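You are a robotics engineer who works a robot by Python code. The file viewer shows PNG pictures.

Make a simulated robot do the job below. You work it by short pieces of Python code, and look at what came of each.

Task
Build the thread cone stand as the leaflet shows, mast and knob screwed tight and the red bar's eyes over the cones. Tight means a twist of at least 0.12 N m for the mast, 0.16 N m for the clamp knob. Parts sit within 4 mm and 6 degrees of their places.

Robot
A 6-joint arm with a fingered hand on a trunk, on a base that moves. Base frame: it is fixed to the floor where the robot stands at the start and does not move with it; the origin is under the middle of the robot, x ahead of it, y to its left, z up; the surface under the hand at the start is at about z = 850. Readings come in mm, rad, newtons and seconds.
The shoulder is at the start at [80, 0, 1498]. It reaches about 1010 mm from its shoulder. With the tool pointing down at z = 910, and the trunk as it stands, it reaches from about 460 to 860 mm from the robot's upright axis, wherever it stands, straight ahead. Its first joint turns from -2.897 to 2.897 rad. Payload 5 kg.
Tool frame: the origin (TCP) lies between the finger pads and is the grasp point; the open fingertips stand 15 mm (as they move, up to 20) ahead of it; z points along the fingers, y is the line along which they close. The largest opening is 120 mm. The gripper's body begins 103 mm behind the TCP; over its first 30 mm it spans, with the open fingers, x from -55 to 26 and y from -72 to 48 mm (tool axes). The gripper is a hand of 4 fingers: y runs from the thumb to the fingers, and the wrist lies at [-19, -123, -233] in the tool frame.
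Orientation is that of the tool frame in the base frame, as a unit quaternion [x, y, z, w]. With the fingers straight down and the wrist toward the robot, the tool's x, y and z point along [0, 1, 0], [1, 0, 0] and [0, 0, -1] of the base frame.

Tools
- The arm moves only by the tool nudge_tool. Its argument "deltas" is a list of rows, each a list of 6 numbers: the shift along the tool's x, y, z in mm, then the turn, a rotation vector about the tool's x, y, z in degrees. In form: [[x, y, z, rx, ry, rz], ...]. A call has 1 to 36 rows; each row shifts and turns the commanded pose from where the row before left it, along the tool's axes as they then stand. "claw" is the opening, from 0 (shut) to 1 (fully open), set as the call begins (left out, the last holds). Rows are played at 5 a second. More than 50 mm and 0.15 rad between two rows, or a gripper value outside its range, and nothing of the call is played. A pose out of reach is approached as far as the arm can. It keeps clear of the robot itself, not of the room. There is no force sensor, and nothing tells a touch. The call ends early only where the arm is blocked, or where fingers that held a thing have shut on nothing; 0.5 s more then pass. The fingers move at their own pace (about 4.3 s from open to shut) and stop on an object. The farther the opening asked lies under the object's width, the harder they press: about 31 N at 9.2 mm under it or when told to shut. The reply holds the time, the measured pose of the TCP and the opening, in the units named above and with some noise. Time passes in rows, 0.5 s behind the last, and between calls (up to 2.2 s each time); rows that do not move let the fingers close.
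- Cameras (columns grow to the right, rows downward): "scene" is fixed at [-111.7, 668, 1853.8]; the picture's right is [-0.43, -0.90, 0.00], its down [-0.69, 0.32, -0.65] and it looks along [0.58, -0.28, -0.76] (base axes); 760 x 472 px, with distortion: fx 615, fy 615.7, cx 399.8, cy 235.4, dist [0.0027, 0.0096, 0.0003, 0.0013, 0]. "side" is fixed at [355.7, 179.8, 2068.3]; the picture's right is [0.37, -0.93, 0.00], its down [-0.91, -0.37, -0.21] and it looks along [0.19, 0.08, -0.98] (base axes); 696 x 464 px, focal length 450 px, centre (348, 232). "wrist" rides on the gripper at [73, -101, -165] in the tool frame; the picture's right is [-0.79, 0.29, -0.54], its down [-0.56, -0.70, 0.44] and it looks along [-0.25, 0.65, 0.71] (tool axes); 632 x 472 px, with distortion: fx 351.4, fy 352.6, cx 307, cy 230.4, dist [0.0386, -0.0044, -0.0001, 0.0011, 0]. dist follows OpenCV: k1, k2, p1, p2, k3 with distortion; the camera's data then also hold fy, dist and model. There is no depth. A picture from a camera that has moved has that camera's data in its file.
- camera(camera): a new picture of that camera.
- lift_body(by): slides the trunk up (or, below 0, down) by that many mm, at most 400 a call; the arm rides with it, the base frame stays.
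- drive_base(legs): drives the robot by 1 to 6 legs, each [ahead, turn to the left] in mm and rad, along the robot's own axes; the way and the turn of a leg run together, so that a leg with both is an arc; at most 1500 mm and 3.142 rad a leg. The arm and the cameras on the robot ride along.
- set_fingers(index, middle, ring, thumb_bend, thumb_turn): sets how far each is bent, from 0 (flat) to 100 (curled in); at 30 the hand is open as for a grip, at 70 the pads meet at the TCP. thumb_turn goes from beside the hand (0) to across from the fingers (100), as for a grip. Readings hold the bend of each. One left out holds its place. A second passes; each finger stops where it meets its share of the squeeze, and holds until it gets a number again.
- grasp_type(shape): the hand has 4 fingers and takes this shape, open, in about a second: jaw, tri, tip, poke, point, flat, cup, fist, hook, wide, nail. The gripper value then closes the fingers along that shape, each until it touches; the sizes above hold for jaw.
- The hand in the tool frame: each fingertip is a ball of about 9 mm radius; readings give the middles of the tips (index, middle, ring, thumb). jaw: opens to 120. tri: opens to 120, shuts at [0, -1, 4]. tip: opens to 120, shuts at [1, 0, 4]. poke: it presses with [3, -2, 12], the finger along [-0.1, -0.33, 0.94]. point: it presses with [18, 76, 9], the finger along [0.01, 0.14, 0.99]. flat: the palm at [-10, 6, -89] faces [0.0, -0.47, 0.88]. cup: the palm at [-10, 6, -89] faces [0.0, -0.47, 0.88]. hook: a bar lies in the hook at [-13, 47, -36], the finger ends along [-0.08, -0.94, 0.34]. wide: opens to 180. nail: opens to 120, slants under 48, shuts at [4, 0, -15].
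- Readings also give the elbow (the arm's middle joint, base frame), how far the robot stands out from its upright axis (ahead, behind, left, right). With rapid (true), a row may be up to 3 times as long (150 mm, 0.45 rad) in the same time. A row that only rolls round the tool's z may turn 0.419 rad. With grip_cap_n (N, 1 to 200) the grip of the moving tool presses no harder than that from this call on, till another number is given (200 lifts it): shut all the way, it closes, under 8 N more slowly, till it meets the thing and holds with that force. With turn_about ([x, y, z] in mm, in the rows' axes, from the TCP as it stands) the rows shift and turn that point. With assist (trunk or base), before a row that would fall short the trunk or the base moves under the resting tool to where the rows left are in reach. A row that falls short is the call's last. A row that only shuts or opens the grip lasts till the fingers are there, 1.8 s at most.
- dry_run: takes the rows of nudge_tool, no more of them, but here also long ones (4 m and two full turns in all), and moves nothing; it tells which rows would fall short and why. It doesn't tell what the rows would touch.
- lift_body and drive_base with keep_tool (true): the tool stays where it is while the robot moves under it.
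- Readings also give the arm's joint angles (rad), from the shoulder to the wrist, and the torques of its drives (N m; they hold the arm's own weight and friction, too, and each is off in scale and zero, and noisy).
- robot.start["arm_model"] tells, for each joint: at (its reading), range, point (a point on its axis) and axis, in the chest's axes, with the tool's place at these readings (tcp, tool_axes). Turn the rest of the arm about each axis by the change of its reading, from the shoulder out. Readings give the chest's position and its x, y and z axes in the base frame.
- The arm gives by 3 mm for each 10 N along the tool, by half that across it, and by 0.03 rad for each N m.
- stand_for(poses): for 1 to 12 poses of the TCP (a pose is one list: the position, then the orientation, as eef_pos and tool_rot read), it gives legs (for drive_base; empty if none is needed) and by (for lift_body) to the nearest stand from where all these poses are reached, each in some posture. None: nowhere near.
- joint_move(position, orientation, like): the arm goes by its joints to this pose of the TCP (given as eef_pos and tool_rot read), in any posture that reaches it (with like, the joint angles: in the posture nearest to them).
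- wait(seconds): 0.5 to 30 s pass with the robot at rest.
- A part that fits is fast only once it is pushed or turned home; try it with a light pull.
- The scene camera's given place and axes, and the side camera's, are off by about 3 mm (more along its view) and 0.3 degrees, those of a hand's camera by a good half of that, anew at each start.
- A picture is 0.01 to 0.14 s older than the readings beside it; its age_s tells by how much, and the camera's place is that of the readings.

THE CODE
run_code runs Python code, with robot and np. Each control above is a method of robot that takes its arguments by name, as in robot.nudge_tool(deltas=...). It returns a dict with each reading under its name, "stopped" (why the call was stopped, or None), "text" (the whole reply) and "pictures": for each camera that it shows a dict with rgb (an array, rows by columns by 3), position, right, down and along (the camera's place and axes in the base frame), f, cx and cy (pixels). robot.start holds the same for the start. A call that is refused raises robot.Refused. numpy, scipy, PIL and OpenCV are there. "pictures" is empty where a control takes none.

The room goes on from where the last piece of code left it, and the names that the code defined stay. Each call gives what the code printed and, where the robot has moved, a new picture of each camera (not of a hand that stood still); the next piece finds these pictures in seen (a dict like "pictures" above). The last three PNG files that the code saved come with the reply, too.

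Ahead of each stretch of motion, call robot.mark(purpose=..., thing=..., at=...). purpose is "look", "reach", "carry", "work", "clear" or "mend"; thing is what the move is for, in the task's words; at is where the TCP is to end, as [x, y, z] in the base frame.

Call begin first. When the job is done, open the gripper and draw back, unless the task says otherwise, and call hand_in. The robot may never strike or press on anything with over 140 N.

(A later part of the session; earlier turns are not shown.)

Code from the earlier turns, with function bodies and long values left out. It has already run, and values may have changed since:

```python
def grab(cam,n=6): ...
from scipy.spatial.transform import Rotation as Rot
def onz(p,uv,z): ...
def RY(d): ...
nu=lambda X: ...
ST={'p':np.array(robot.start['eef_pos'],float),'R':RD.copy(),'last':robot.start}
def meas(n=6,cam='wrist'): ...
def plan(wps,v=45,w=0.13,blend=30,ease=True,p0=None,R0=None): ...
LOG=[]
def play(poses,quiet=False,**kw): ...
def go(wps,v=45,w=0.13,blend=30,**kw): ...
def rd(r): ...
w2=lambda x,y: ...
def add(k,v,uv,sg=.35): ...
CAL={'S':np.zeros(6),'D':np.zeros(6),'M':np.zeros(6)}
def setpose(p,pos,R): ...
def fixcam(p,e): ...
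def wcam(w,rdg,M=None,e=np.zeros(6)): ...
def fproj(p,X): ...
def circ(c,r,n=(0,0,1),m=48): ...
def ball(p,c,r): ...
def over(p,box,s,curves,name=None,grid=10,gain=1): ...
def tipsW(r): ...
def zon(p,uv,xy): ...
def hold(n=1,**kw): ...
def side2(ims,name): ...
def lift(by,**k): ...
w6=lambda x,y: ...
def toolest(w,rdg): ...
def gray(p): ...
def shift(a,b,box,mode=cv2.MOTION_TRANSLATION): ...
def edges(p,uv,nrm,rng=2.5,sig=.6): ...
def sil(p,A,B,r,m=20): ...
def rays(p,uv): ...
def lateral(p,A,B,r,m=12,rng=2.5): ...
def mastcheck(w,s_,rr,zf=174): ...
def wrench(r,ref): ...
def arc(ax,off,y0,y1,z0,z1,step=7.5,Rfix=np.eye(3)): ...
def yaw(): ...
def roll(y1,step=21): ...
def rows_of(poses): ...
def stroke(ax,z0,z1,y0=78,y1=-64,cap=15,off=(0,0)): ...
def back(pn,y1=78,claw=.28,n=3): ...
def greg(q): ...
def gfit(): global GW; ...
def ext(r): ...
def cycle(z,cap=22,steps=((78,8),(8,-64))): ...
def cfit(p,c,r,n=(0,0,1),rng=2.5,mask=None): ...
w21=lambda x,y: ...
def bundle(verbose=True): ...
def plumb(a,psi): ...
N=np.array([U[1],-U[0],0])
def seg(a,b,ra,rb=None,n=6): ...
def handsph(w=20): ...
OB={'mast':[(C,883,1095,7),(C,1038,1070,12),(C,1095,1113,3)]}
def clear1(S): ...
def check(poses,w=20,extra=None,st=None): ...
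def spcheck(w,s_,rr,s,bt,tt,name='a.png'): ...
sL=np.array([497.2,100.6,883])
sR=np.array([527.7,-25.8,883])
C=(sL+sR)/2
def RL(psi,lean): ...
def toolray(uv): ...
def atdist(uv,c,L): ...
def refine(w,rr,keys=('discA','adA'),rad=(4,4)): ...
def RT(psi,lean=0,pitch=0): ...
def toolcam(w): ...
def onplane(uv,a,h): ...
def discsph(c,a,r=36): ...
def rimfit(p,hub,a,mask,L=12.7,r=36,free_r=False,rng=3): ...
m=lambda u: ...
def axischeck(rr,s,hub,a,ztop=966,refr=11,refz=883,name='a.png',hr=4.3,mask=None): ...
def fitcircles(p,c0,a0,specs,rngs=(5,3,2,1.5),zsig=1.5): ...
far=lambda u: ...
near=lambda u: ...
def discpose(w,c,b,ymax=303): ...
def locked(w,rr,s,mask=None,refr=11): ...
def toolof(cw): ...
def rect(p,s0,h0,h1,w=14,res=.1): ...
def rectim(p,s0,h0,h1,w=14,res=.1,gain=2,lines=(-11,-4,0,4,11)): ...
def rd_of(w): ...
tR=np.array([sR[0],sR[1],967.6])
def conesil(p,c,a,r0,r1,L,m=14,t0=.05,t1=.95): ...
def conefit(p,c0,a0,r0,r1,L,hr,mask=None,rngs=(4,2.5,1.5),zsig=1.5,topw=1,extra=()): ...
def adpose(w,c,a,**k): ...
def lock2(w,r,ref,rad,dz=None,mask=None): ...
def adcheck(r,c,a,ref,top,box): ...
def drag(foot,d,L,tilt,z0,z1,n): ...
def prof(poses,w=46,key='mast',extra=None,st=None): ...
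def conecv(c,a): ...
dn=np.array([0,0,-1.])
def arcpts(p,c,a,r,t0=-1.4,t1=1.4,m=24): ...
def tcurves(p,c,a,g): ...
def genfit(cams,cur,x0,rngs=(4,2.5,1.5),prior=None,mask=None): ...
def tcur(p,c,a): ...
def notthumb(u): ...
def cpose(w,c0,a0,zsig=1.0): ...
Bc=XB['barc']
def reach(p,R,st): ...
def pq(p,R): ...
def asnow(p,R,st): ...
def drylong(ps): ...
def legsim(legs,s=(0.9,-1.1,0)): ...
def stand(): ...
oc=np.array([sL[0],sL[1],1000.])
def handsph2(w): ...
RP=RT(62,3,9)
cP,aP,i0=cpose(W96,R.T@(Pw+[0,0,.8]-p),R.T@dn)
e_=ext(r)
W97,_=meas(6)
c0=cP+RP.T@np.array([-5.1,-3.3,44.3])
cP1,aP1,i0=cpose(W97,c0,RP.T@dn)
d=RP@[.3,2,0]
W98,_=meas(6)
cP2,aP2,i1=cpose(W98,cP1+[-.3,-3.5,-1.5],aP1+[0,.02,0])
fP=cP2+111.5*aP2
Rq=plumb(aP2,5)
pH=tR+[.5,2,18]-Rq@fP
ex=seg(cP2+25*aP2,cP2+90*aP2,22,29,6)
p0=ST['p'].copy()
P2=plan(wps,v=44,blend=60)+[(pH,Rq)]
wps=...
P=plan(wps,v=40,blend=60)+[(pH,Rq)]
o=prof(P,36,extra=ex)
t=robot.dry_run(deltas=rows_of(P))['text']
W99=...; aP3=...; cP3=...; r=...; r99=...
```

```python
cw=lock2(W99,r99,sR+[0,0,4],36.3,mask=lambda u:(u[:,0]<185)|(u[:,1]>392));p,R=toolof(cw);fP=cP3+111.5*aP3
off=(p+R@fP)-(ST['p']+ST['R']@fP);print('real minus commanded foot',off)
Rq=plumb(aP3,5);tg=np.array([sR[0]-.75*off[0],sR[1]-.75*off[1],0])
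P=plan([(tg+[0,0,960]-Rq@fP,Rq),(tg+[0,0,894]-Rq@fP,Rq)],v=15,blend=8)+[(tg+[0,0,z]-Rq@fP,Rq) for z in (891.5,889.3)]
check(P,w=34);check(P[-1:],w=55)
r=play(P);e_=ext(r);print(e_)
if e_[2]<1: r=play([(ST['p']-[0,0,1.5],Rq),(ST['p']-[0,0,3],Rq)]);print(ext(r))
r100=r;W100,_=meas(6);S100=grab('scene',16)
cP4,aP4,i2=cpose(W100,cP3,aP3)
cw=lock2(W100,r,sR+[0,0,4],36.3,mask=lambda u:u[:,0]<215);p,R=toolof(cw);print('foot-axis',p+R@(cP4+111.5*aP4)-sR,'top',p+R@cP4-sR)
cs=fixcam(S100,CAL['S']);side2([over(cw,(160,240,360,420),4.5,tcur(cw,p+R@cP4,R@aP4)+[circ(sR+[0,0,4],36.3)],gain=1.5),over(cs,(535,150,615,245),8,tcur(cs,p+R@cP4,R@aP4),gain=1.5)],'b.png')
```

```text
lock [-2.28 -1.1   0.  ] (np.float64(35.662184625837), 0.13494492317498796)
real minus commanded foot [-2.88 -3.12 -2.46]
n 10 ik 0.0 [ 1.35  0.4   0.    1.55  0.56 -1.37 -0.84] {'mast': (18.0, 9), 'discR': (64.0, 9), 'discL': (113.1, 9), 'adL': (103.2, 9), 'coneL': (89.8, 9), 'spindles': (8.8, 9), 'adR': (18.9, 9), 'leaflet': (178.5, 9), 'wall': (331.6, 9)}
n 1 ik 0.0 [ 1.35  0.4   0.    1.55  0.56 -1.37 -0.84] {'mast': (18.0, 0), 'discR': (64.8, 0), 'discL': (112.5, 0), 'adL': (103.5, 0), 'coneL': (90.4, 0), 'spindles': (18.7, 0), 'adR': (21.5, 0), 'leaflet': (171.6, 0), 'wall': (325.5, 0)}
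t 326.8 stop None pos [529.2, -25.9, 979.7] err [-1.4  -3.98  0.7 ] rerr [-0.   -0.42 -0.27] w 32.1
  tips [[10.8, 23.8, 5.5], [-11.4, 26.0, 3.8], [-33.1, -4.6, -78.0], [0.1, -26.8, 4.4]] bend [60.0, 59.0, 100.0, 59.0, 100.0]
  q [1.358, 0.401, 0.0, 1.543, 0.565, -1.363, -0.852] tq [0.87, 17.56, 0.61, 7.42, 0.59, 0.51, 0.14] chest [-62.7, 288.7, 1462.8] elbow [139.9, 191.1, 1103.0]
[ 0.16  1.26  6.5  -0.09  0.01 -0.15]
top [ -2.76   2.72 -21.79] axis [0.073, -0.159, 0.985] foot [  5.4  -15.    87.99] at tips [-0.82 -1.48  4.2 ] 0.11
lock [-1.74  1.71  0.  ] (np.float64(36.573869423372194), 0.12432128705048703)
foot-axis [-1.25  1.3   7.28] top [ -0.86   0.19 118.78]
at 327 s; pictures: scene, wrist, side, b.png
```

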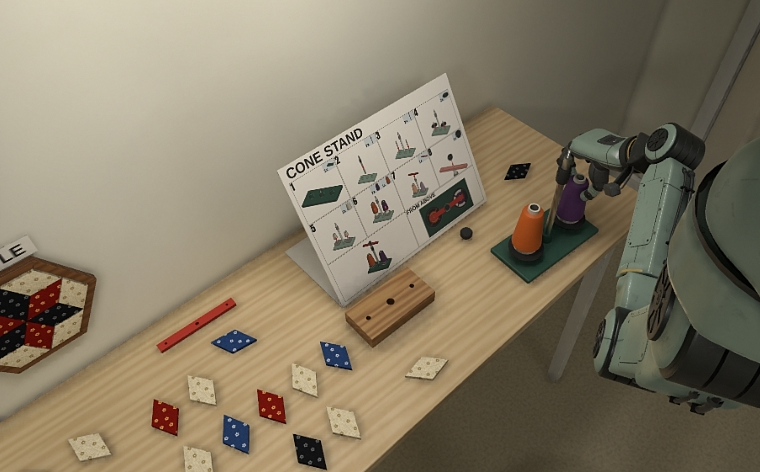

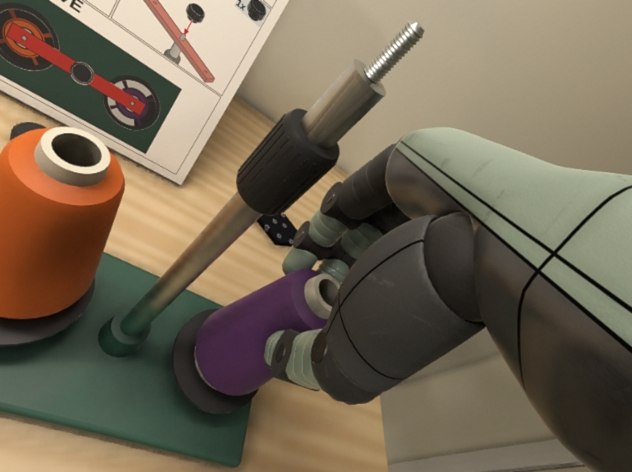

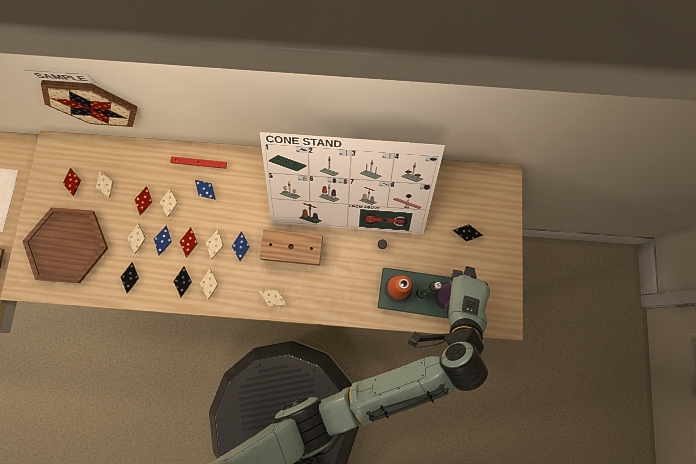

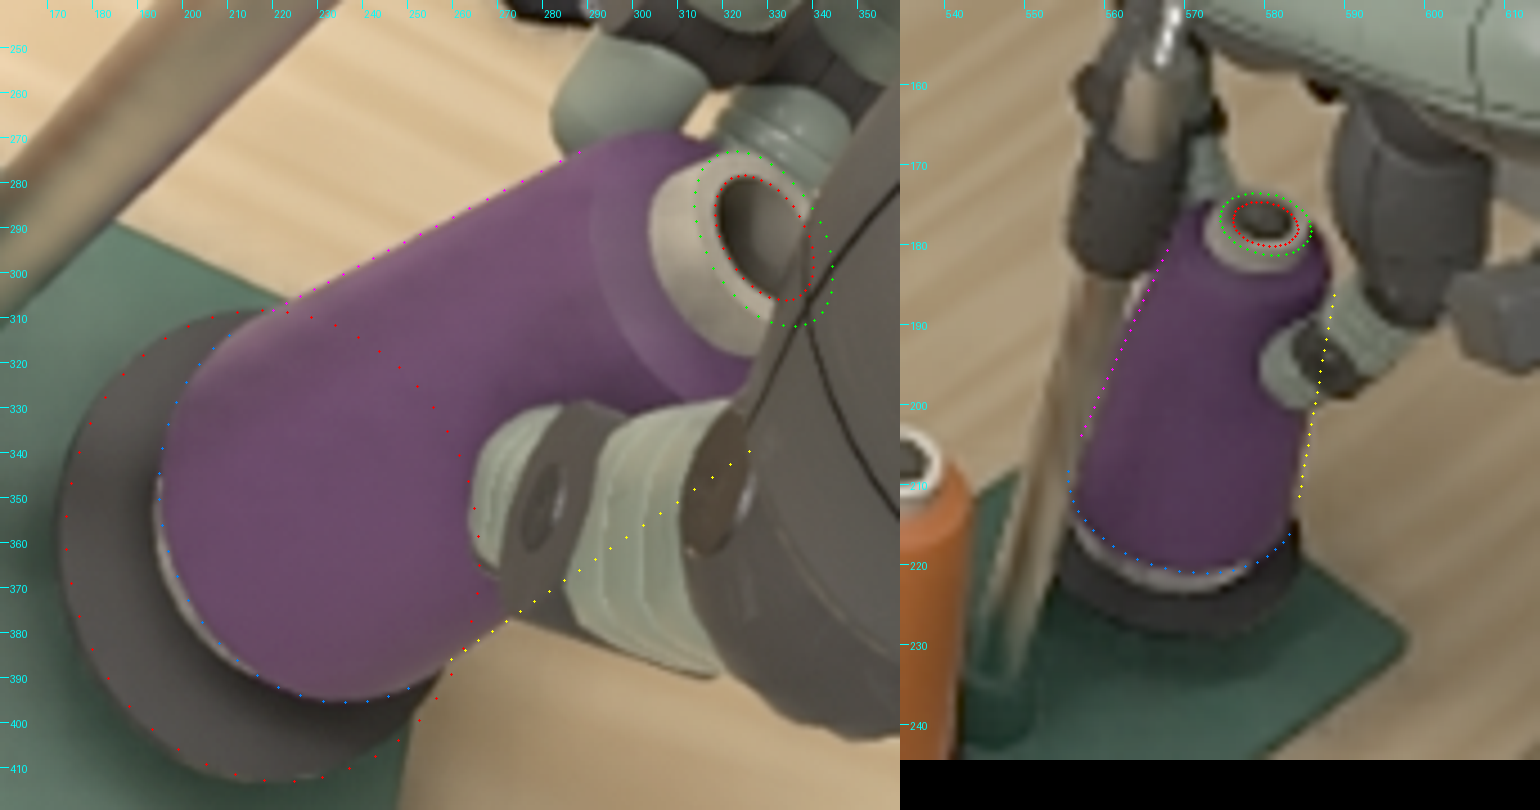

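```python
OB['coneR']=[(sR,888,937,30),(sR,937,962,26),(sR,962,989,22),(sR,989,1000,11)]
for k in ('spindles','adL','adR','discL','discR'): OB.pop(k,None)
RBr=RT(16.2,0,2);pBr=np.array([Bc[0],Bc[1],866.5])+[0.5,2.5,0]
p0=ST['p'].copy();R0=ST['R'].copy();p1=p0+[.4,-.6,3]
Pa=[(p0+[.2,-.3,1.5],R0),(p1,R0),(p1,R0)]+plan([(p1+[0,0,35],R0),(p1+[0,-6,75],R0)],v=25,p0=p1,R0=R0)
wps=[(p1+[-8,-8,165],R0),(np.array([500,120,1150.]),RT(8,1,6)),(np.array([520,600,1060.]),RBr),(pBr+[0,0,110]-18*N,RBr),(pBr+[0,0,36]-7*N,RBr)]
Pb=plan(wps,v=44,blend=45,p0=Pa[-1][0],R0=R0)
check(Pa,w=55);check(Pb,w=55);o=prof(Pb,55);check(Pb[-3:],w=32)
t=robot.dry_run(deltas=rows_of(Pa[-1:]+Pb))['text'];print(t[:100])
if t.startswith('every') and o.min()>=18:
    robot.mark(purpose='clear',thing='purple thread cone',at=Pa[-1][0].round().tolist())
    r=play(Pa,claw=.46);r101=r;W101,_=meas(6);S101=grab('scene',12)
    robot.mark(purpose='reach',thing='red bar',at=pBr.round().tolist())
    r=play(Pb,claw=.26);print(ext(r));r102=r
    W102,_=meas(8);S102=grab('scene',16);D102=grab('side',16)
    cs=fixcam(S102,CAL['S']);cd=fixcam(D102,CAL['D']);pc_=np.array([sR[0],sR[1],1000.])
    side2([over(cs,(495,145,605,275),6,tcur(cs,oc,dn)+tcur(cs,pc_,dn),gain=1.6),over(cd,(380,265,470,325),12,[circ(oc,7.87),circ(pc_,7.87),circ(oc+96*dn,29.4),circ(pc_+96*dn,29.4),circ(sL+[0,0,4],36.3),circ(sR+[0,0,4],36.3)],gain=1.5)],'b.png')
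```

```text
n 8 ik 0.0 [ 1.36  0.48  0.    1.66  0.55 -1.53 -0.75] {'mast': (18.8, 0), 'coneL': (90.8, 0), 'coneR': (0.2, 3), 'leaflet': (172.4, 0), 'wall': (325.3, 3)}
n 25 ik 0.0 [-0.08  0.63  0.    0.97 -0.27 -0.97  0.43] {'mast': (37.7, 3), 'coneL': (125.0, 0), 'coneR': (59.8, 0), 'leaflet': (82.0, 15), 'wall': (5.4, 24)}
mast [(50, 177), (56, 195), (53, 209), (37, 213), (39, 218), (62, 226), (96, 234), (125, 244), (159, 256), (196, 272), (234, 291), (273, 312), (311, 335), (348, 358), (386, 381), (424, 402), (460, 419), (490, 432), (515, 440), (540, 446), (566, 453), (590, 461), (596, 465), (594, 465), (593, 465)]
n 3 ik 0.0 [-0.08  0.63  0.    0.97 -0.27 -0.97  0.43] {'mast': (465.2, 0), 'coneL': (415.9, 0), 'coneR': (532.6, 0), 'leaflet': (169.4, 0), 'wall': (12.3, 2)}
every row is in reach
fingertips at the last pose, as now bent (base frame): [[638.0, 767.0, 899.0],
t 328.8 stop None pos [528.3, -31.5, 1053.3] err [-2.7  -2.98 -3.7 ] rerr [ 0.08 -0.34 -0.27] w 55.1
  tips [[10.8, 37.0, 5.0], [-12.6, 35.6, 4.1], [-32.8, -8.2, -65.8], [0.2, -38.2, 3.5]] bend [52.0, 52.0, 95.0, 52.0, 100.0]
  q [1.367, 0.475, 0.0, 1.66, 0.557, -1.529, -0.756] tq [0.45, 22.23, 0.59, 9.56, 1.43, 1.36, 0.26] chest [-61.9, 288.2, 1462.7] elbow [158.6, 173.8, 1117.7]
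t 334.2 stop None pos [616.3, 749.6, 902.6] err [-0.92 -2.6   0.1 ] rerr [ 0.04  0.04 -0.26] w 30.4
  tips [[10.6, 25.3, 5.0], [-11.3, 23.7, 5.1], [-32.8, -8.2, -65.8], [-0.4, -25.4, 3.2]] bend [59.0, 60.0, 95.0, 60.0, 100.0]
  q [-0.077, 0.623, 0.0, 0.995, -0.267, -0.986, 0.433] tq [0.52, 25.75, 0.61, 11.34, -0.1, 1.52, 0.33] chest [-62.0, 288.4, 1462.7] elbow [220.0, 491.5, 1154.1]
[-0.05  0.52 -0.36 -0.06  0.08  0.05]
at 334 s; pictures: scene, wrist, side, b.png
```

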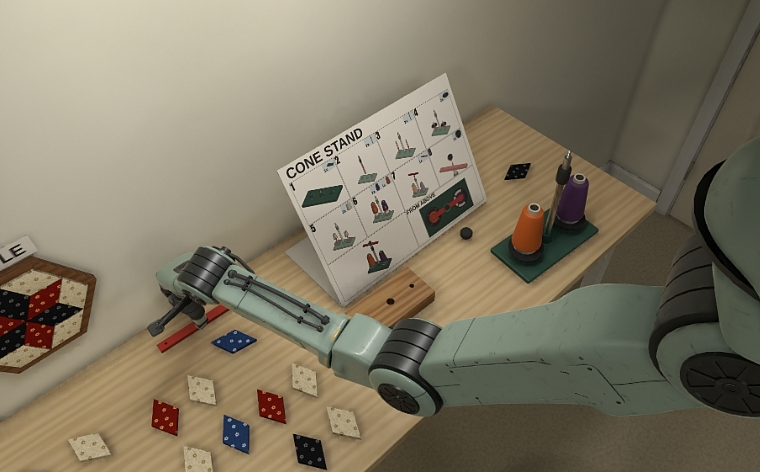

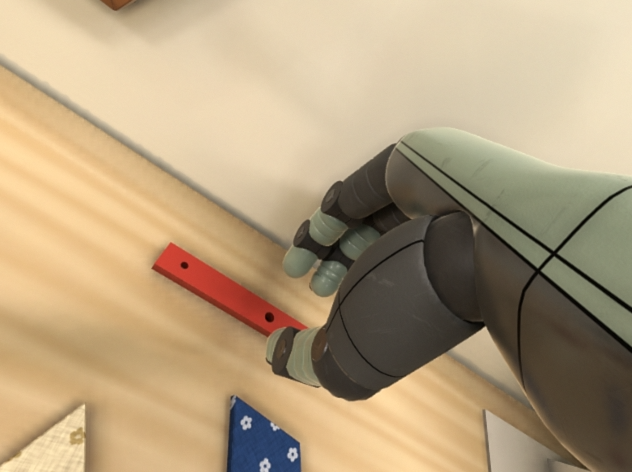

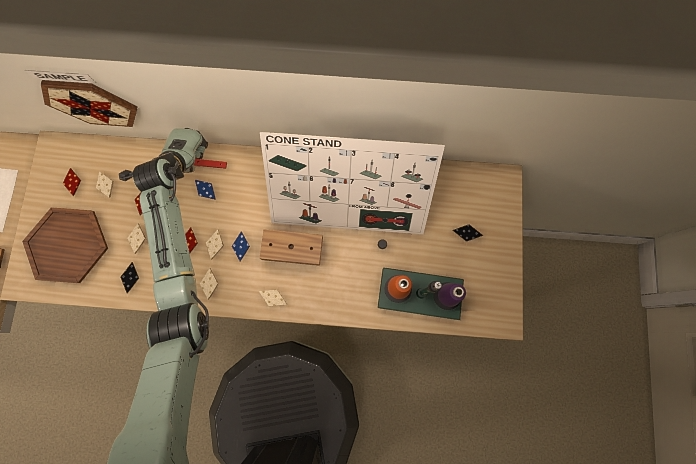

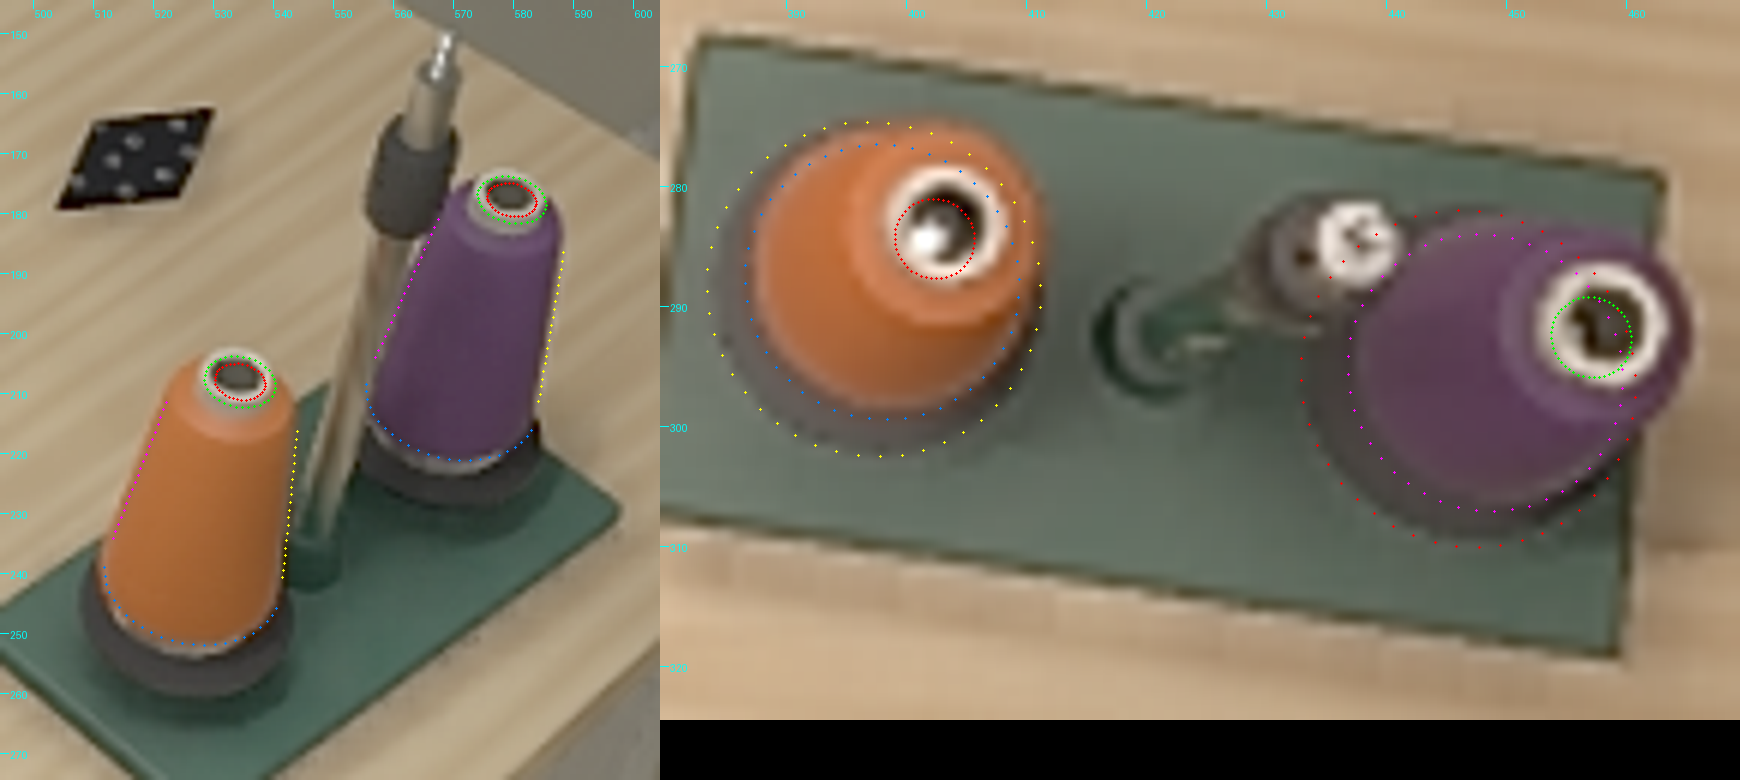

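```python
cw=wcam(W102,rd(r102))
def line(a,b,m=16,t0=.08,t1=.92): return a+np.outer(np.linspace(t0,t1,m),b-a)
def barcur(c,Rb,g):
    """Rb columns: along (to the left eye), across (away), down. g: half length, half width, thickness, eye distance, hole r, eye r"""
    ex_,ey_,ez_=Rb.T;L,w,t,d,r0,r1=g
    return [circ(c,r0,ez_,24),circ(c+d*ex_,r1,ez_,20),line(c+w*ey_+15*ex_,c+w*ey_+L*ex_),line(c-w*ey_+15*ex_,c-w*ey_+L*ex_),line(c-w*ey_+t*ez_+15*ex_,c-w*ey_+t*ez_+L*ex_),line(c-w*ey_+L*ex_,c+w*ey_+L*ex_,8,.15,.85)]
h0=onz(cw,(269.6,317.3),859.2);h1=onz(cw,(184.8,265.4),859.2);print(h0,h1,np.linalg.norm(h1-h0),np.degrees(np.arctan2(*(h1-h0)[[1,0]])))
x,e=genfit([cw],lambda p,x:barcur(np.array([x[0],x[1],859.2]),RY(x[2]),x[3:]),[h0[0],h0[1],16.2,82,9,7,64.5,3.4,2.6],rngs=(2.5,2,1.5));print(x,e)
GB=x[3:];Bw=np.array([x[0],x[1],859.2]);psiB=x[2]
over(cw,(140,230,320,360),8,barcur(Bw,RY(psiB),GB),gain=1.3,name='a.png')
print('wall line',nu(onz(cw,(100,136),851.5)),nu(onz(cw,(250,229.5),851.5)))
```

```text
[623.18 751.87 859.2 ] [605.4  813.97 859.2 ] 64.59963284557375 105.96880958911034
[623.05 752.31  15.92  16.68   8.92   7.59  64.7    3.26   2.17] 0.12122548992575555
wall line [880.34 681.42 851.5 ] [882.49 563.8  851.5 ]
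at 334 s; pictures: a.png
```

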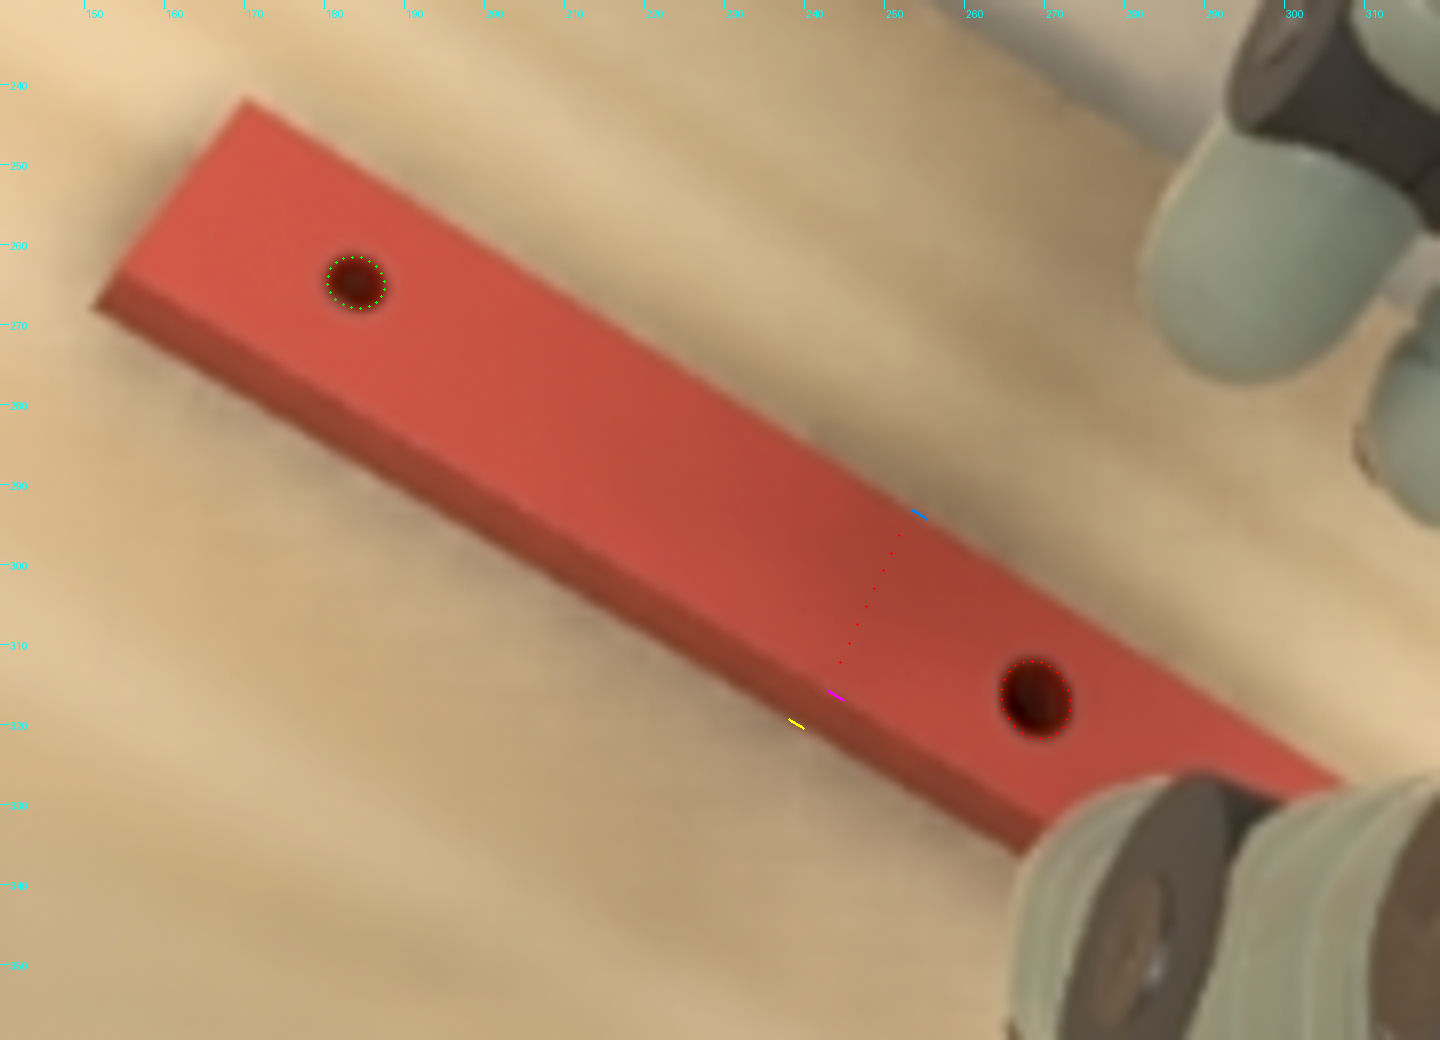

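```python
def barcur(c,Rb,g):
    ex_,ey_,ez_=Rb.T;L,w,t,d,r0,r1=g
    return [circ(c,r0,ez_,24),circ(c+d*ex_,r1,ez_,20),line(c+w*ey_+20*ex_,c+w*ey_+82*ex_),line(c-w*ey_+20*ex_,c-w*ey_+82*ex_),line(c-w*ey_+t*ez_+20*ex_,c-w*ey_+t*ez_+82*ex_),line(c-w*ey_+L*ex_,c+w*ey_+L*ex_,8,.15,.85)]
x,e=genfit([cw],lambda p,x:barcur(np.array([x[0],x[1],859.2]),RY(x[2]),x[3:]),[Bw[0],Bw[1],psiB,84.5,8.92,7.6,64.7,3.26,2.17],rngs=(2.5,2,1.5));print(x,e);GB=x[3:]
RBr=RT(16.2,0,2);p0=ST['p'].copy();pg=np.array([p0[0]+7.6,p0[1]-.1,868.3])
r=go([(pg+[-.5,0,16],RBr),(pg,RBr)],v=11,blend=6);e_=ext(r);print(e_);n=0
while e_[2]<1.3 and n<3:
    r=play([(ST['p']-[0,0,1.3],RBr)],quiet=True);e_=ext(r);print(r['eef_pos'],ST['p'][2],e_,r['fingertips']);n+=1
r103=r;W103,_=meas(8)
def barpose(w,c0,R0,zsig=.7,tsig=1.5):
    tc=toolcam(w)
    def cr(x): return c0+x[:3],R0@Rot.from_rotvec(np.radians(x[3:])).as_matrix()
    x,e=genfit([tc],lambda p,x:barcur(*cr(x),GB),np.zeros(6),rngs=(3,2.5,2,1.5),prior=lambda x:np.array([x[2]/zsig,x[3]/tsig/2,x[4]/tsig]))
    c,Rb=cr(x);print('hole',c,'rot',np.degrees(Rot.from_matrix(Rb).as_rotvec()),round(e,2))
    return c,Rb,over(tc,(150,200,350,360),6,barcur(c,Rb,GB),gain=1.3)
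p,R=rd(r);cb,Rb1,im=barpose(W103,R.T@(Bw-p),R.T@RY(psiB));im.save('a.png')
```

```text
[   623.1     752.32     16.08 126132.53      8.97      7.62     64.7       3.27      2.18] 0.10302140392788463
t 335.4 stop None pos [626.5, 748.4, 868.0] err [ 1.68 -3.7  -0.3 ] rerr [-0.03 -0.05 -0.26] w 30.4
  tips [[10.6, 25.3, 5.0], [-11.3, 23.7, 5.1], [-32.8, -8.2, -65.8], [-0.4, -25.4, 3.2]] bend [59.0, 60.0, 95.0, 60.0, 100.0]
  q [-0.068, 0.672, 0.0, 0.806, -0.291, -0.848, 0.473] tq [0.19, 26.28, 0.67, 11.04, -0.03, 1.46, 0.31] chest [-62.0, 288.3, 1462.7] elbow [233.9, 494.4, 1165.9]
[ 0.36  0.37 -0.48 -0.03  0.09  0.04]
[626.0, 748.6, 865.5] 867.0 [ 0.29  0.18 -0.94  0.05  0.03  0.05] [[10.6, 25.3, 5.0], [-11.3, 23.7, 5.1], [-32.8, -8.2, -65.8], [-0.4, -25.4, 3.2]]
[626.2, 748.8, 865.1] 865.7 [ 0.36  0.19  0.26 -0.   -0.08 -0.07] [[10.6, 25.3, 5.0], [-11.3, 23.7, 5.1], [-32.8, -8.2, -65.8], [-0.8, -25.1, 4.3]]
[625.7, 750.1, 867.2] 864.4000000000001 [-0.88 -0.6   2.5   0.02 -0.01  0.04] [[10.6, 25.3, 5.0], [-11.3, 23.7, 5.1], [-32.8, -8.2, -65.8], [-0.8, -25.1, 4.3]]
hole [ 3.36 -2.02  6.73] rot [ 2.17 -0.4   0.02] 0.1
at 337 s; pictures: scene, wrist, side, a.png
```

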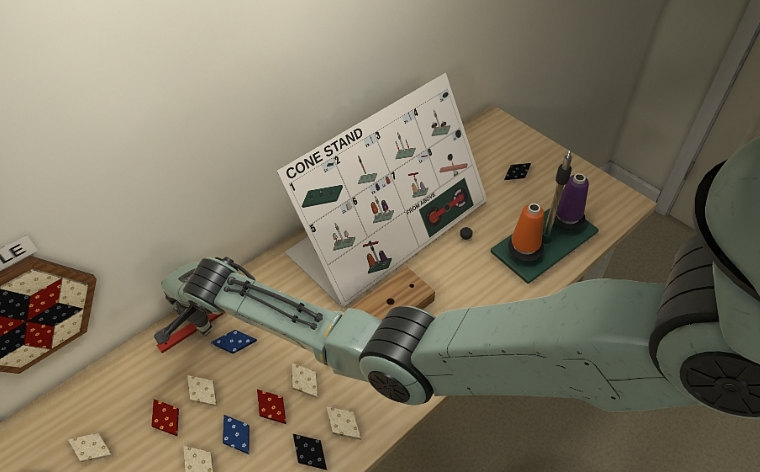

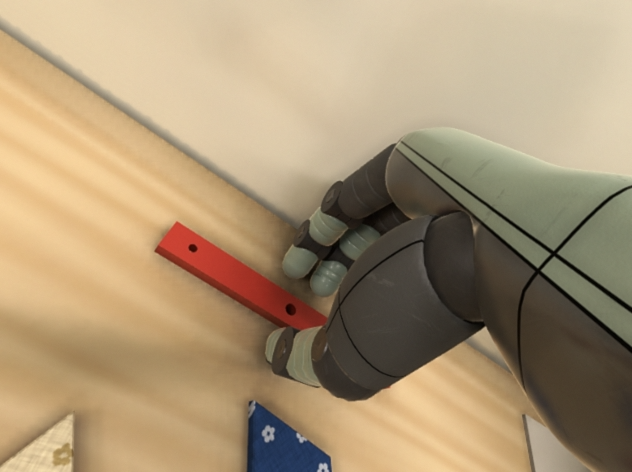

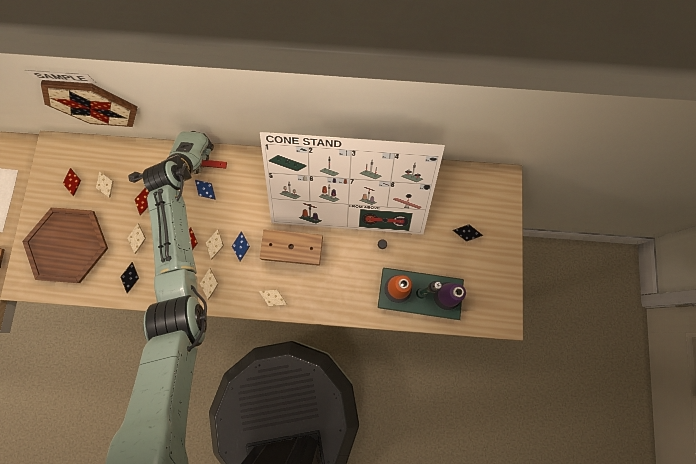

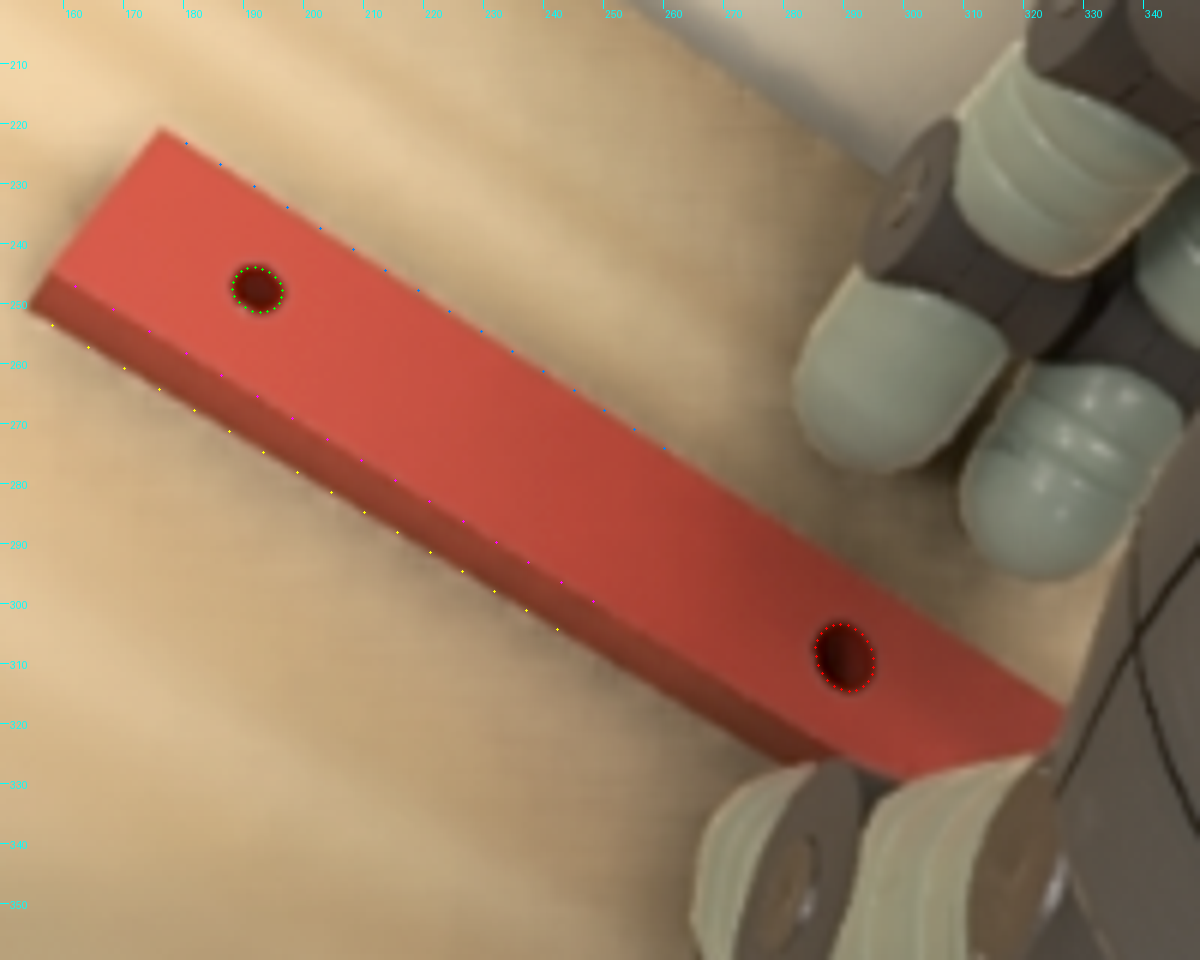

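```python
GB[0]=np.nan
tc=toolcam(W103);o_,v_=toolray((167,233));X=o_+v_*((cb-o_)@Rb1[:,2])/(v_@Rb1[:,2]);GB[0]=(X-cb)@Rb1[:,0];print(GB)
p1=ST['p']+RBr@[0,-1.2,0];p1[2]=865.7
r=play([(p1,RBr)]*5,claw=0,grip_cap_n=10);print(ext(r))
W104,_=meas(6);cb2,Rb2,i0=barpose(W104,cb+[0,1.2,0],Rb1)
robot.mark(purpose='carry',thing='red bar',at=[513,35,1108])
if r['gripper_width']>10:
    r=play([(p1+[0,0,z]-N*z*.25,RBr) for z in (4,12,22,30)]);print(ext(r))
    W105,_=meas(6);cb3,Rb3,i1=barpose(W105,cb2,Rb2);i1.save('b.png')
i0.save('a.png')
```

```text
[79.44  8.97  7.62 64.7   3.27  2.18]
t 338.1 stop None pos [623.9, 748.5, 866.5] err [ 0.23 -3.27  0.8 ] rerr [ 0.06 -0.12 -0.19] w 10.1
  tips [[11.1, 14.1, 4.6], [-11.1, 14.1, 6.0], [-33.6, -7.7, -69.3], [-0.1, -16.6, 3.9]] bend [66.0, 66.0, 97.0, 67.0, 100.0]
  q [-0.068, 0.668, 0.0, 0.806, -0.293, -0.845, 0.475] tq [0.13, 24.46, 0.54, 9.92, 0.1, 1.13, 0.24] chest [-62.5, 288.1, 1462.7] elbow [231.8, 497.1, 1163.7]
[ 0.75  0.5   1.59 -0.05  0.05 -0.03]
hole [ 3.02 -0.99  6.64] rot [ 2.23 -0.26 -0.57] 0.11
t 339.4 stop stopped in row 4: the held thing left the tool; the commanded pose is now the measured one pos [617.2, 746.2, 895.7] err [ 0.68 -3.29  0.  ] rerr [-0.03 -0.05 -0.26] w 0.2
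  tips [[10.5, 6.1, 5.3], [-11.3, 6.0, 4.5], [-31.8, -8.4, -65.8], [-0.1, -8.5, 2.6]] bend [70.0, 70.0, 95.0, 70.0, 100.0]
  q [-0.073, 0.62, 0.0, 0.979, -0.269, -0.965, 0.436] tq [0.35, 26.44, 0.6, 10.71, 0.04, 1.4, 0.27] chest [-62.0, 288.3, 1462.7] elbow [221.6, 488.8, 1150.6]
clock: 339.4
eef_pos: [617.2, 746.2, 895.7]
tool_rot: [0.602, 0.798, 0.014, 0.011]
gripper_width: 0.2
shape: tri
bend: [70.0, 70.0, 95.0, 70.0, 100.0]
fingertips: [[10.5, 6.1, 5.3], [-11.3, 6.0, 4.5], [-31.8, -8.4, -65.8], [-0.1, -8.5, 2.6]]
joint angles: [-0.073, 0.62, 0.0, 0.979, -0.269, -0.965, 0.436]
joint torques: [0.35, 26.44, 0.6, 10.71, 0.04, 1.4, 0.27]
elbow: [221.6, 488.8, 1150.6]
joints allow a turn about the tool's z of: [0.698, -1.047]
trunk travel left (down, up): [-741.0, 99.0]
robot x, y, heading: [-60.5, 292.8, 0.559]
stands out: [871.0, 296.0, 338.0, 338.0]
chest position: [-62.0, 288.3, 1462.7]
chest axes: [[0.8462, 0.5328, -0.0001], [-0.5328, 0.8462, 0.0], [0.0001, 0.0, 1.0]]
stopped in row 4: the held thing left the tool; the commanded pose is now the measured one
[-0.17  0.12 -0.27  0.02 -0.1  -0.03]
hole [ 1.79 -1.58  7.44] rot [ 2.21 -0.1   0.2 ] 0.32
at 339 s; pictures: scene, wrist, side, b.png, a.png
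```

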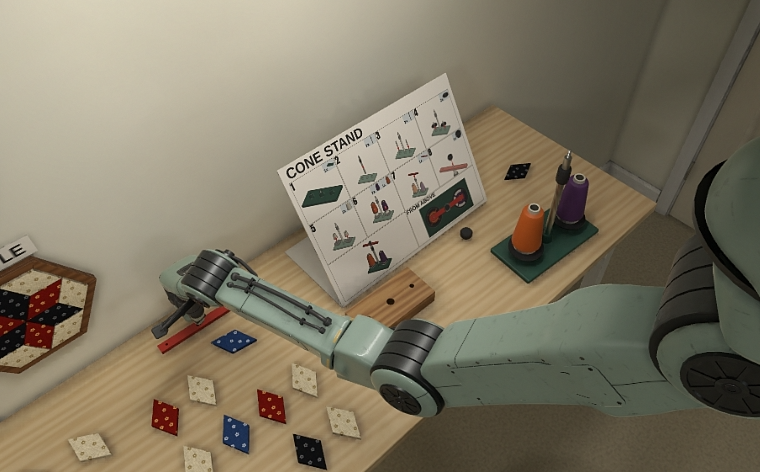

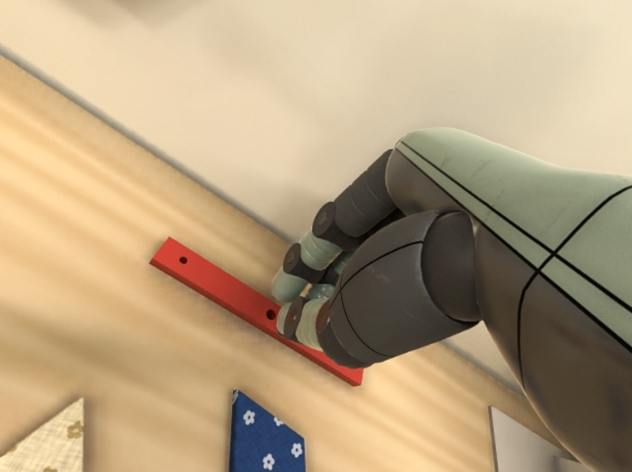

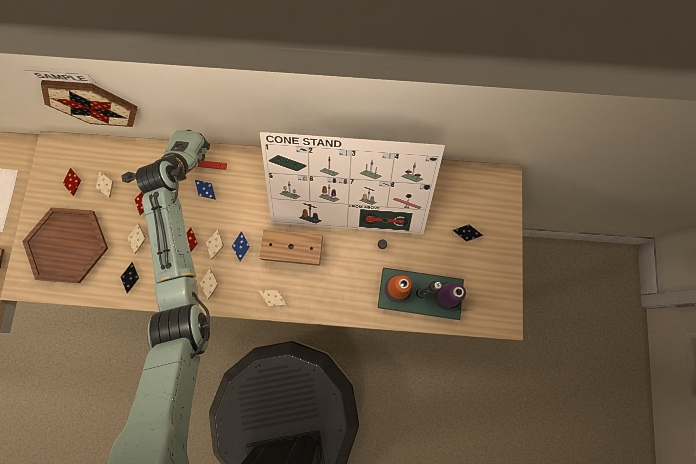

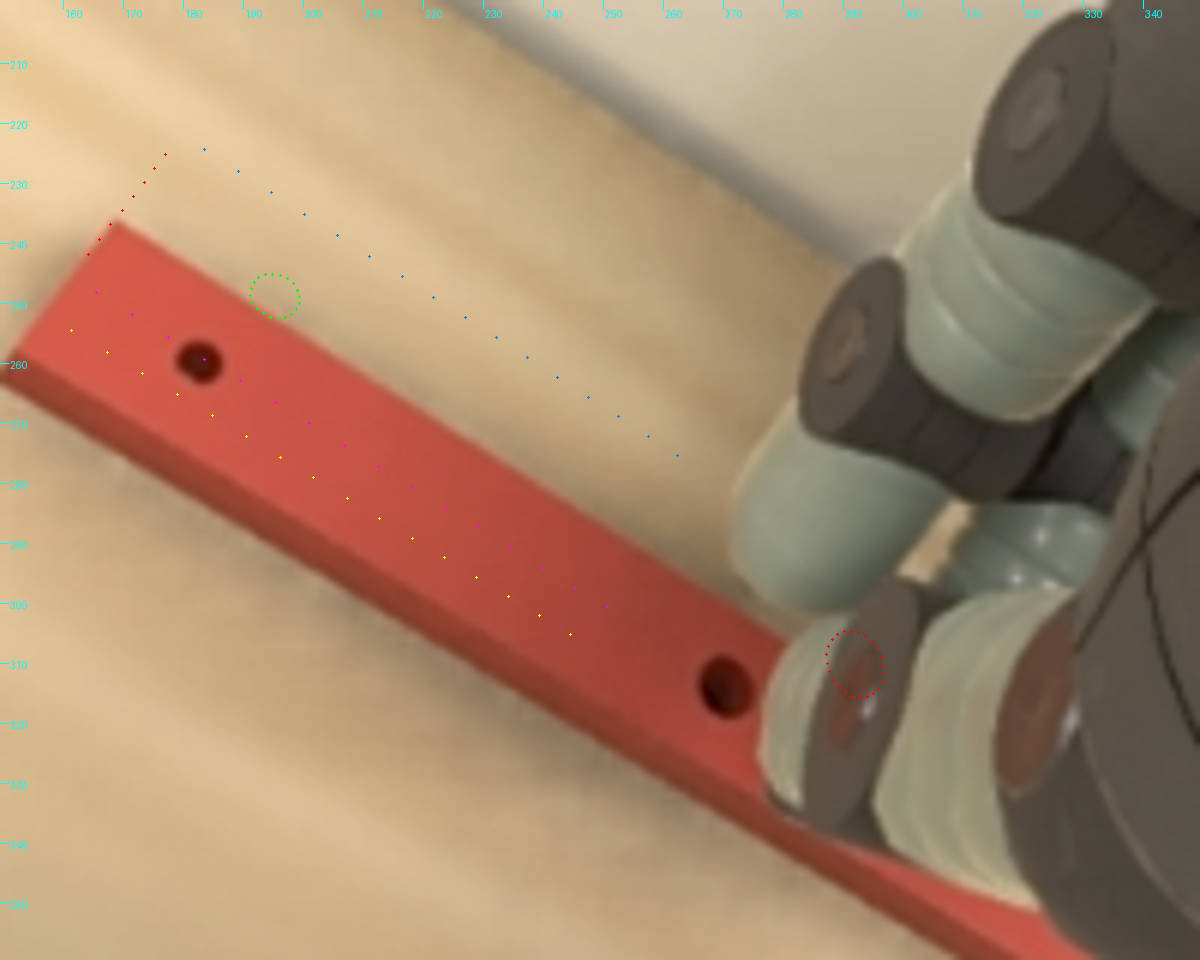

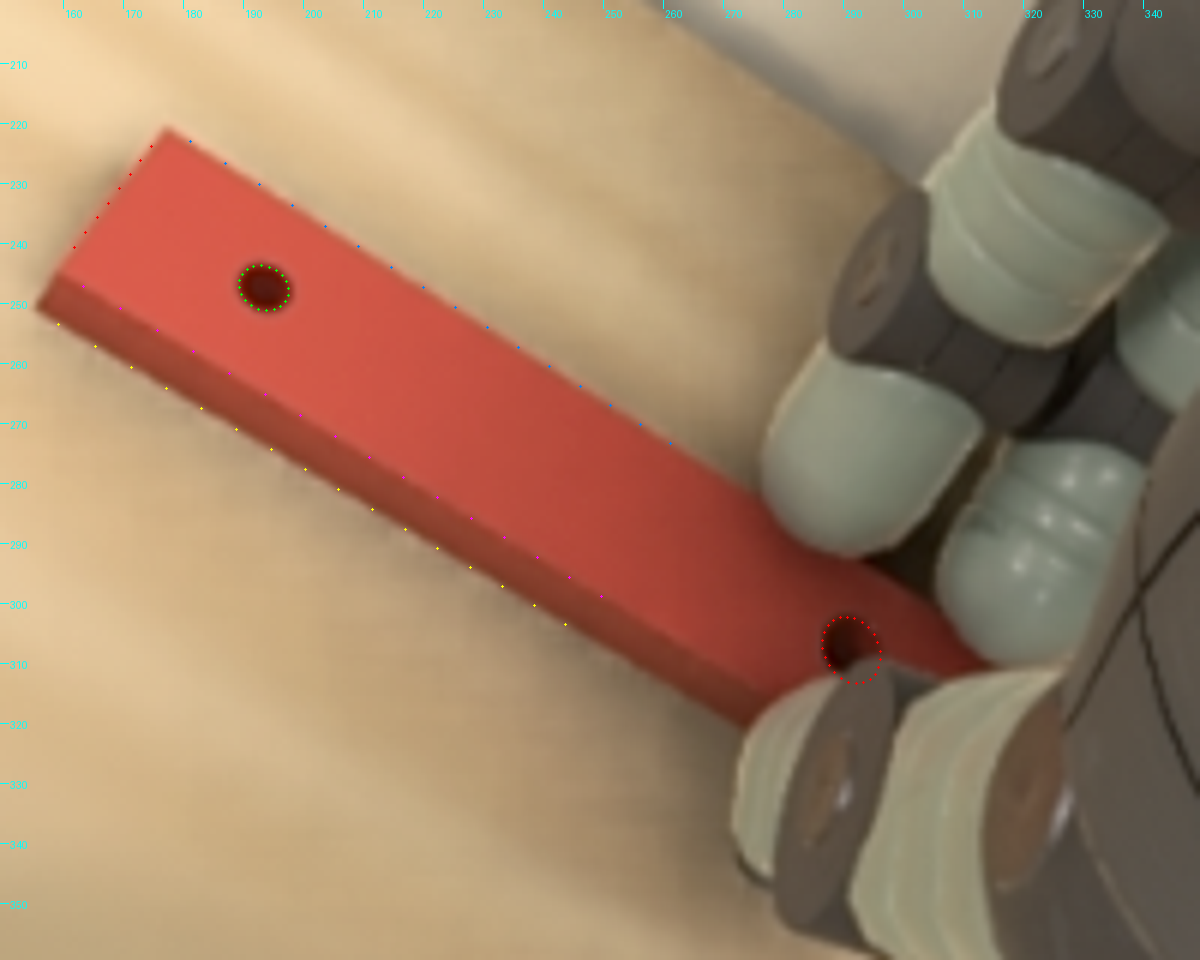

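```python
r105=ST['last'];p,R=rd(r105);ST['p'],ST['R']=p.copy(),R.copy()
cw=wcam(W105,rd(r105));h0=onz(cw,(270.5,314),859.2);h1=onz(cw,(183,260),859.2);print(h0,h1,np.linalg.norm(h1-h0))
ps=np.degrees(np.arctan2(*(h1-h0)[[1,0]]))-90
cb3,Rb3,i1=barpose(W105,R.T@(h0-p),R.T@RY(ps),zsig=1.5,tsig=.4);Bw2=p+R@cb3;yb=(R@Rb3)[:,1];psB2=np.degrees(np.arctan2(yb[1],yb[0]));print(Bw2,psB2)
for i,(p_,R_,r_) in enumerate(LOG):
    if r_.get('shape')=='tri' and 8<r_['gripper_width']<13 and i%4==0: print(i,r_['gripper_width'],r_['fingertips'])
```

```text
[621.93 750.66 859.2 ] [604.16 812.96 859.2 ] 64.78326072163408
hole [ 3.19  3.88 35.71] rot [1.98 0.02 0.14] 0.1
[621.28 750.65 860.14] 15.803569161791362
96 10.1 [[11.6, 13.1, 4.4], [-12.3, 14.8, 5.0], [-32.7, -5.9, -74.1], [0.1, -15.8, 4.0]]
100 9.6 [[12.3, 14.2, 4.8], [-10.9, 14.5, 4.8], [-32.8, -5.9, -78.2], [0.1, -15.8, 4.0]]
108 9.9 [[12.9, 14.4, 4.7], [-12.0, 14.9, 4.0], [-33.5, -4.7, -77.6], [-1.5, -12.8, 3.4]]
112 10.1 [[12.9, 14.4, 4.7], [-10.6, 15.5, 4.5], [-33.5, -4.7, -77.6], [-0.3, -13.8, 2.4]]
116 10.4 [[12.9, 14.4, 4.7], [-10.7, 14.6, 4.2], [-33.5, -4.7, -77.6], [0.5, -13.8, 2.4]]
160 10.1 [[11.1, 14.1, 4.6], [-11.1, 14.1, 6.0], [-33.6, -7.7, -69.3], [-0.1, -16.6, 3.9]]
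at 339 s; pictures: none, as the robot has not moved
```

```python
robot.mark(purpose='mend',thing='red bar',at=[622,749,864])
RBr=RT(15.9,0,2.8);p0=ST['p'].copy();pg=p0+[4.8,3.1,-29.5]
P=[(p0+[1,.6,-.5],ST['R']),(p0+[2.5,1.6,-2],RBr),(p0+[4,2.6,-5],RBr)]+[(pg+[0,0,z],RBr) for z in (20,15,10,6,3,1,0)]
r=play(P,claw=.165);print(ext(r))
W106,_=meas(6);cb4,Rb4,i0=barpose(W106,np.array([1.5,-.5,6.6]),RBr.T@RY(psB2));i0.save('a.png')
```

```text
t 341.7 stop None pos [621.9, 750.3, 867.8] err [-0.1  1.   1.6] rerr [ 0.11 -0.13  0.2 ] w 18.2
  tips [[11.5, 18.9, 4.3], [-11.0, 18.6, 4.8], [-33.2, -7.9, -64.7], [-0.3, -19.9, 4.7]] bend [63.0, 63.0, 95.0, 64.0, 100.0]
  q [-0.073, 0.653, 0.0, 0.831, -0.302, -0.843, 0.483] tq [0.15, 26.17, 0.62, 10.39, 0.06, 1.26, 0.24] chest [-62.1, 288.3, 1462.7] elbow [230.1, 495.5, 1162.1]
[ 0.72  0.49 -0.33  0.01 -0.05 -0.04]
hole [ 1.12 -1.64  7.  ] rot [ 2.8  -0.27  0.24] 0.11
at 342 s; pictures: scene, wrist, side, a.png
```

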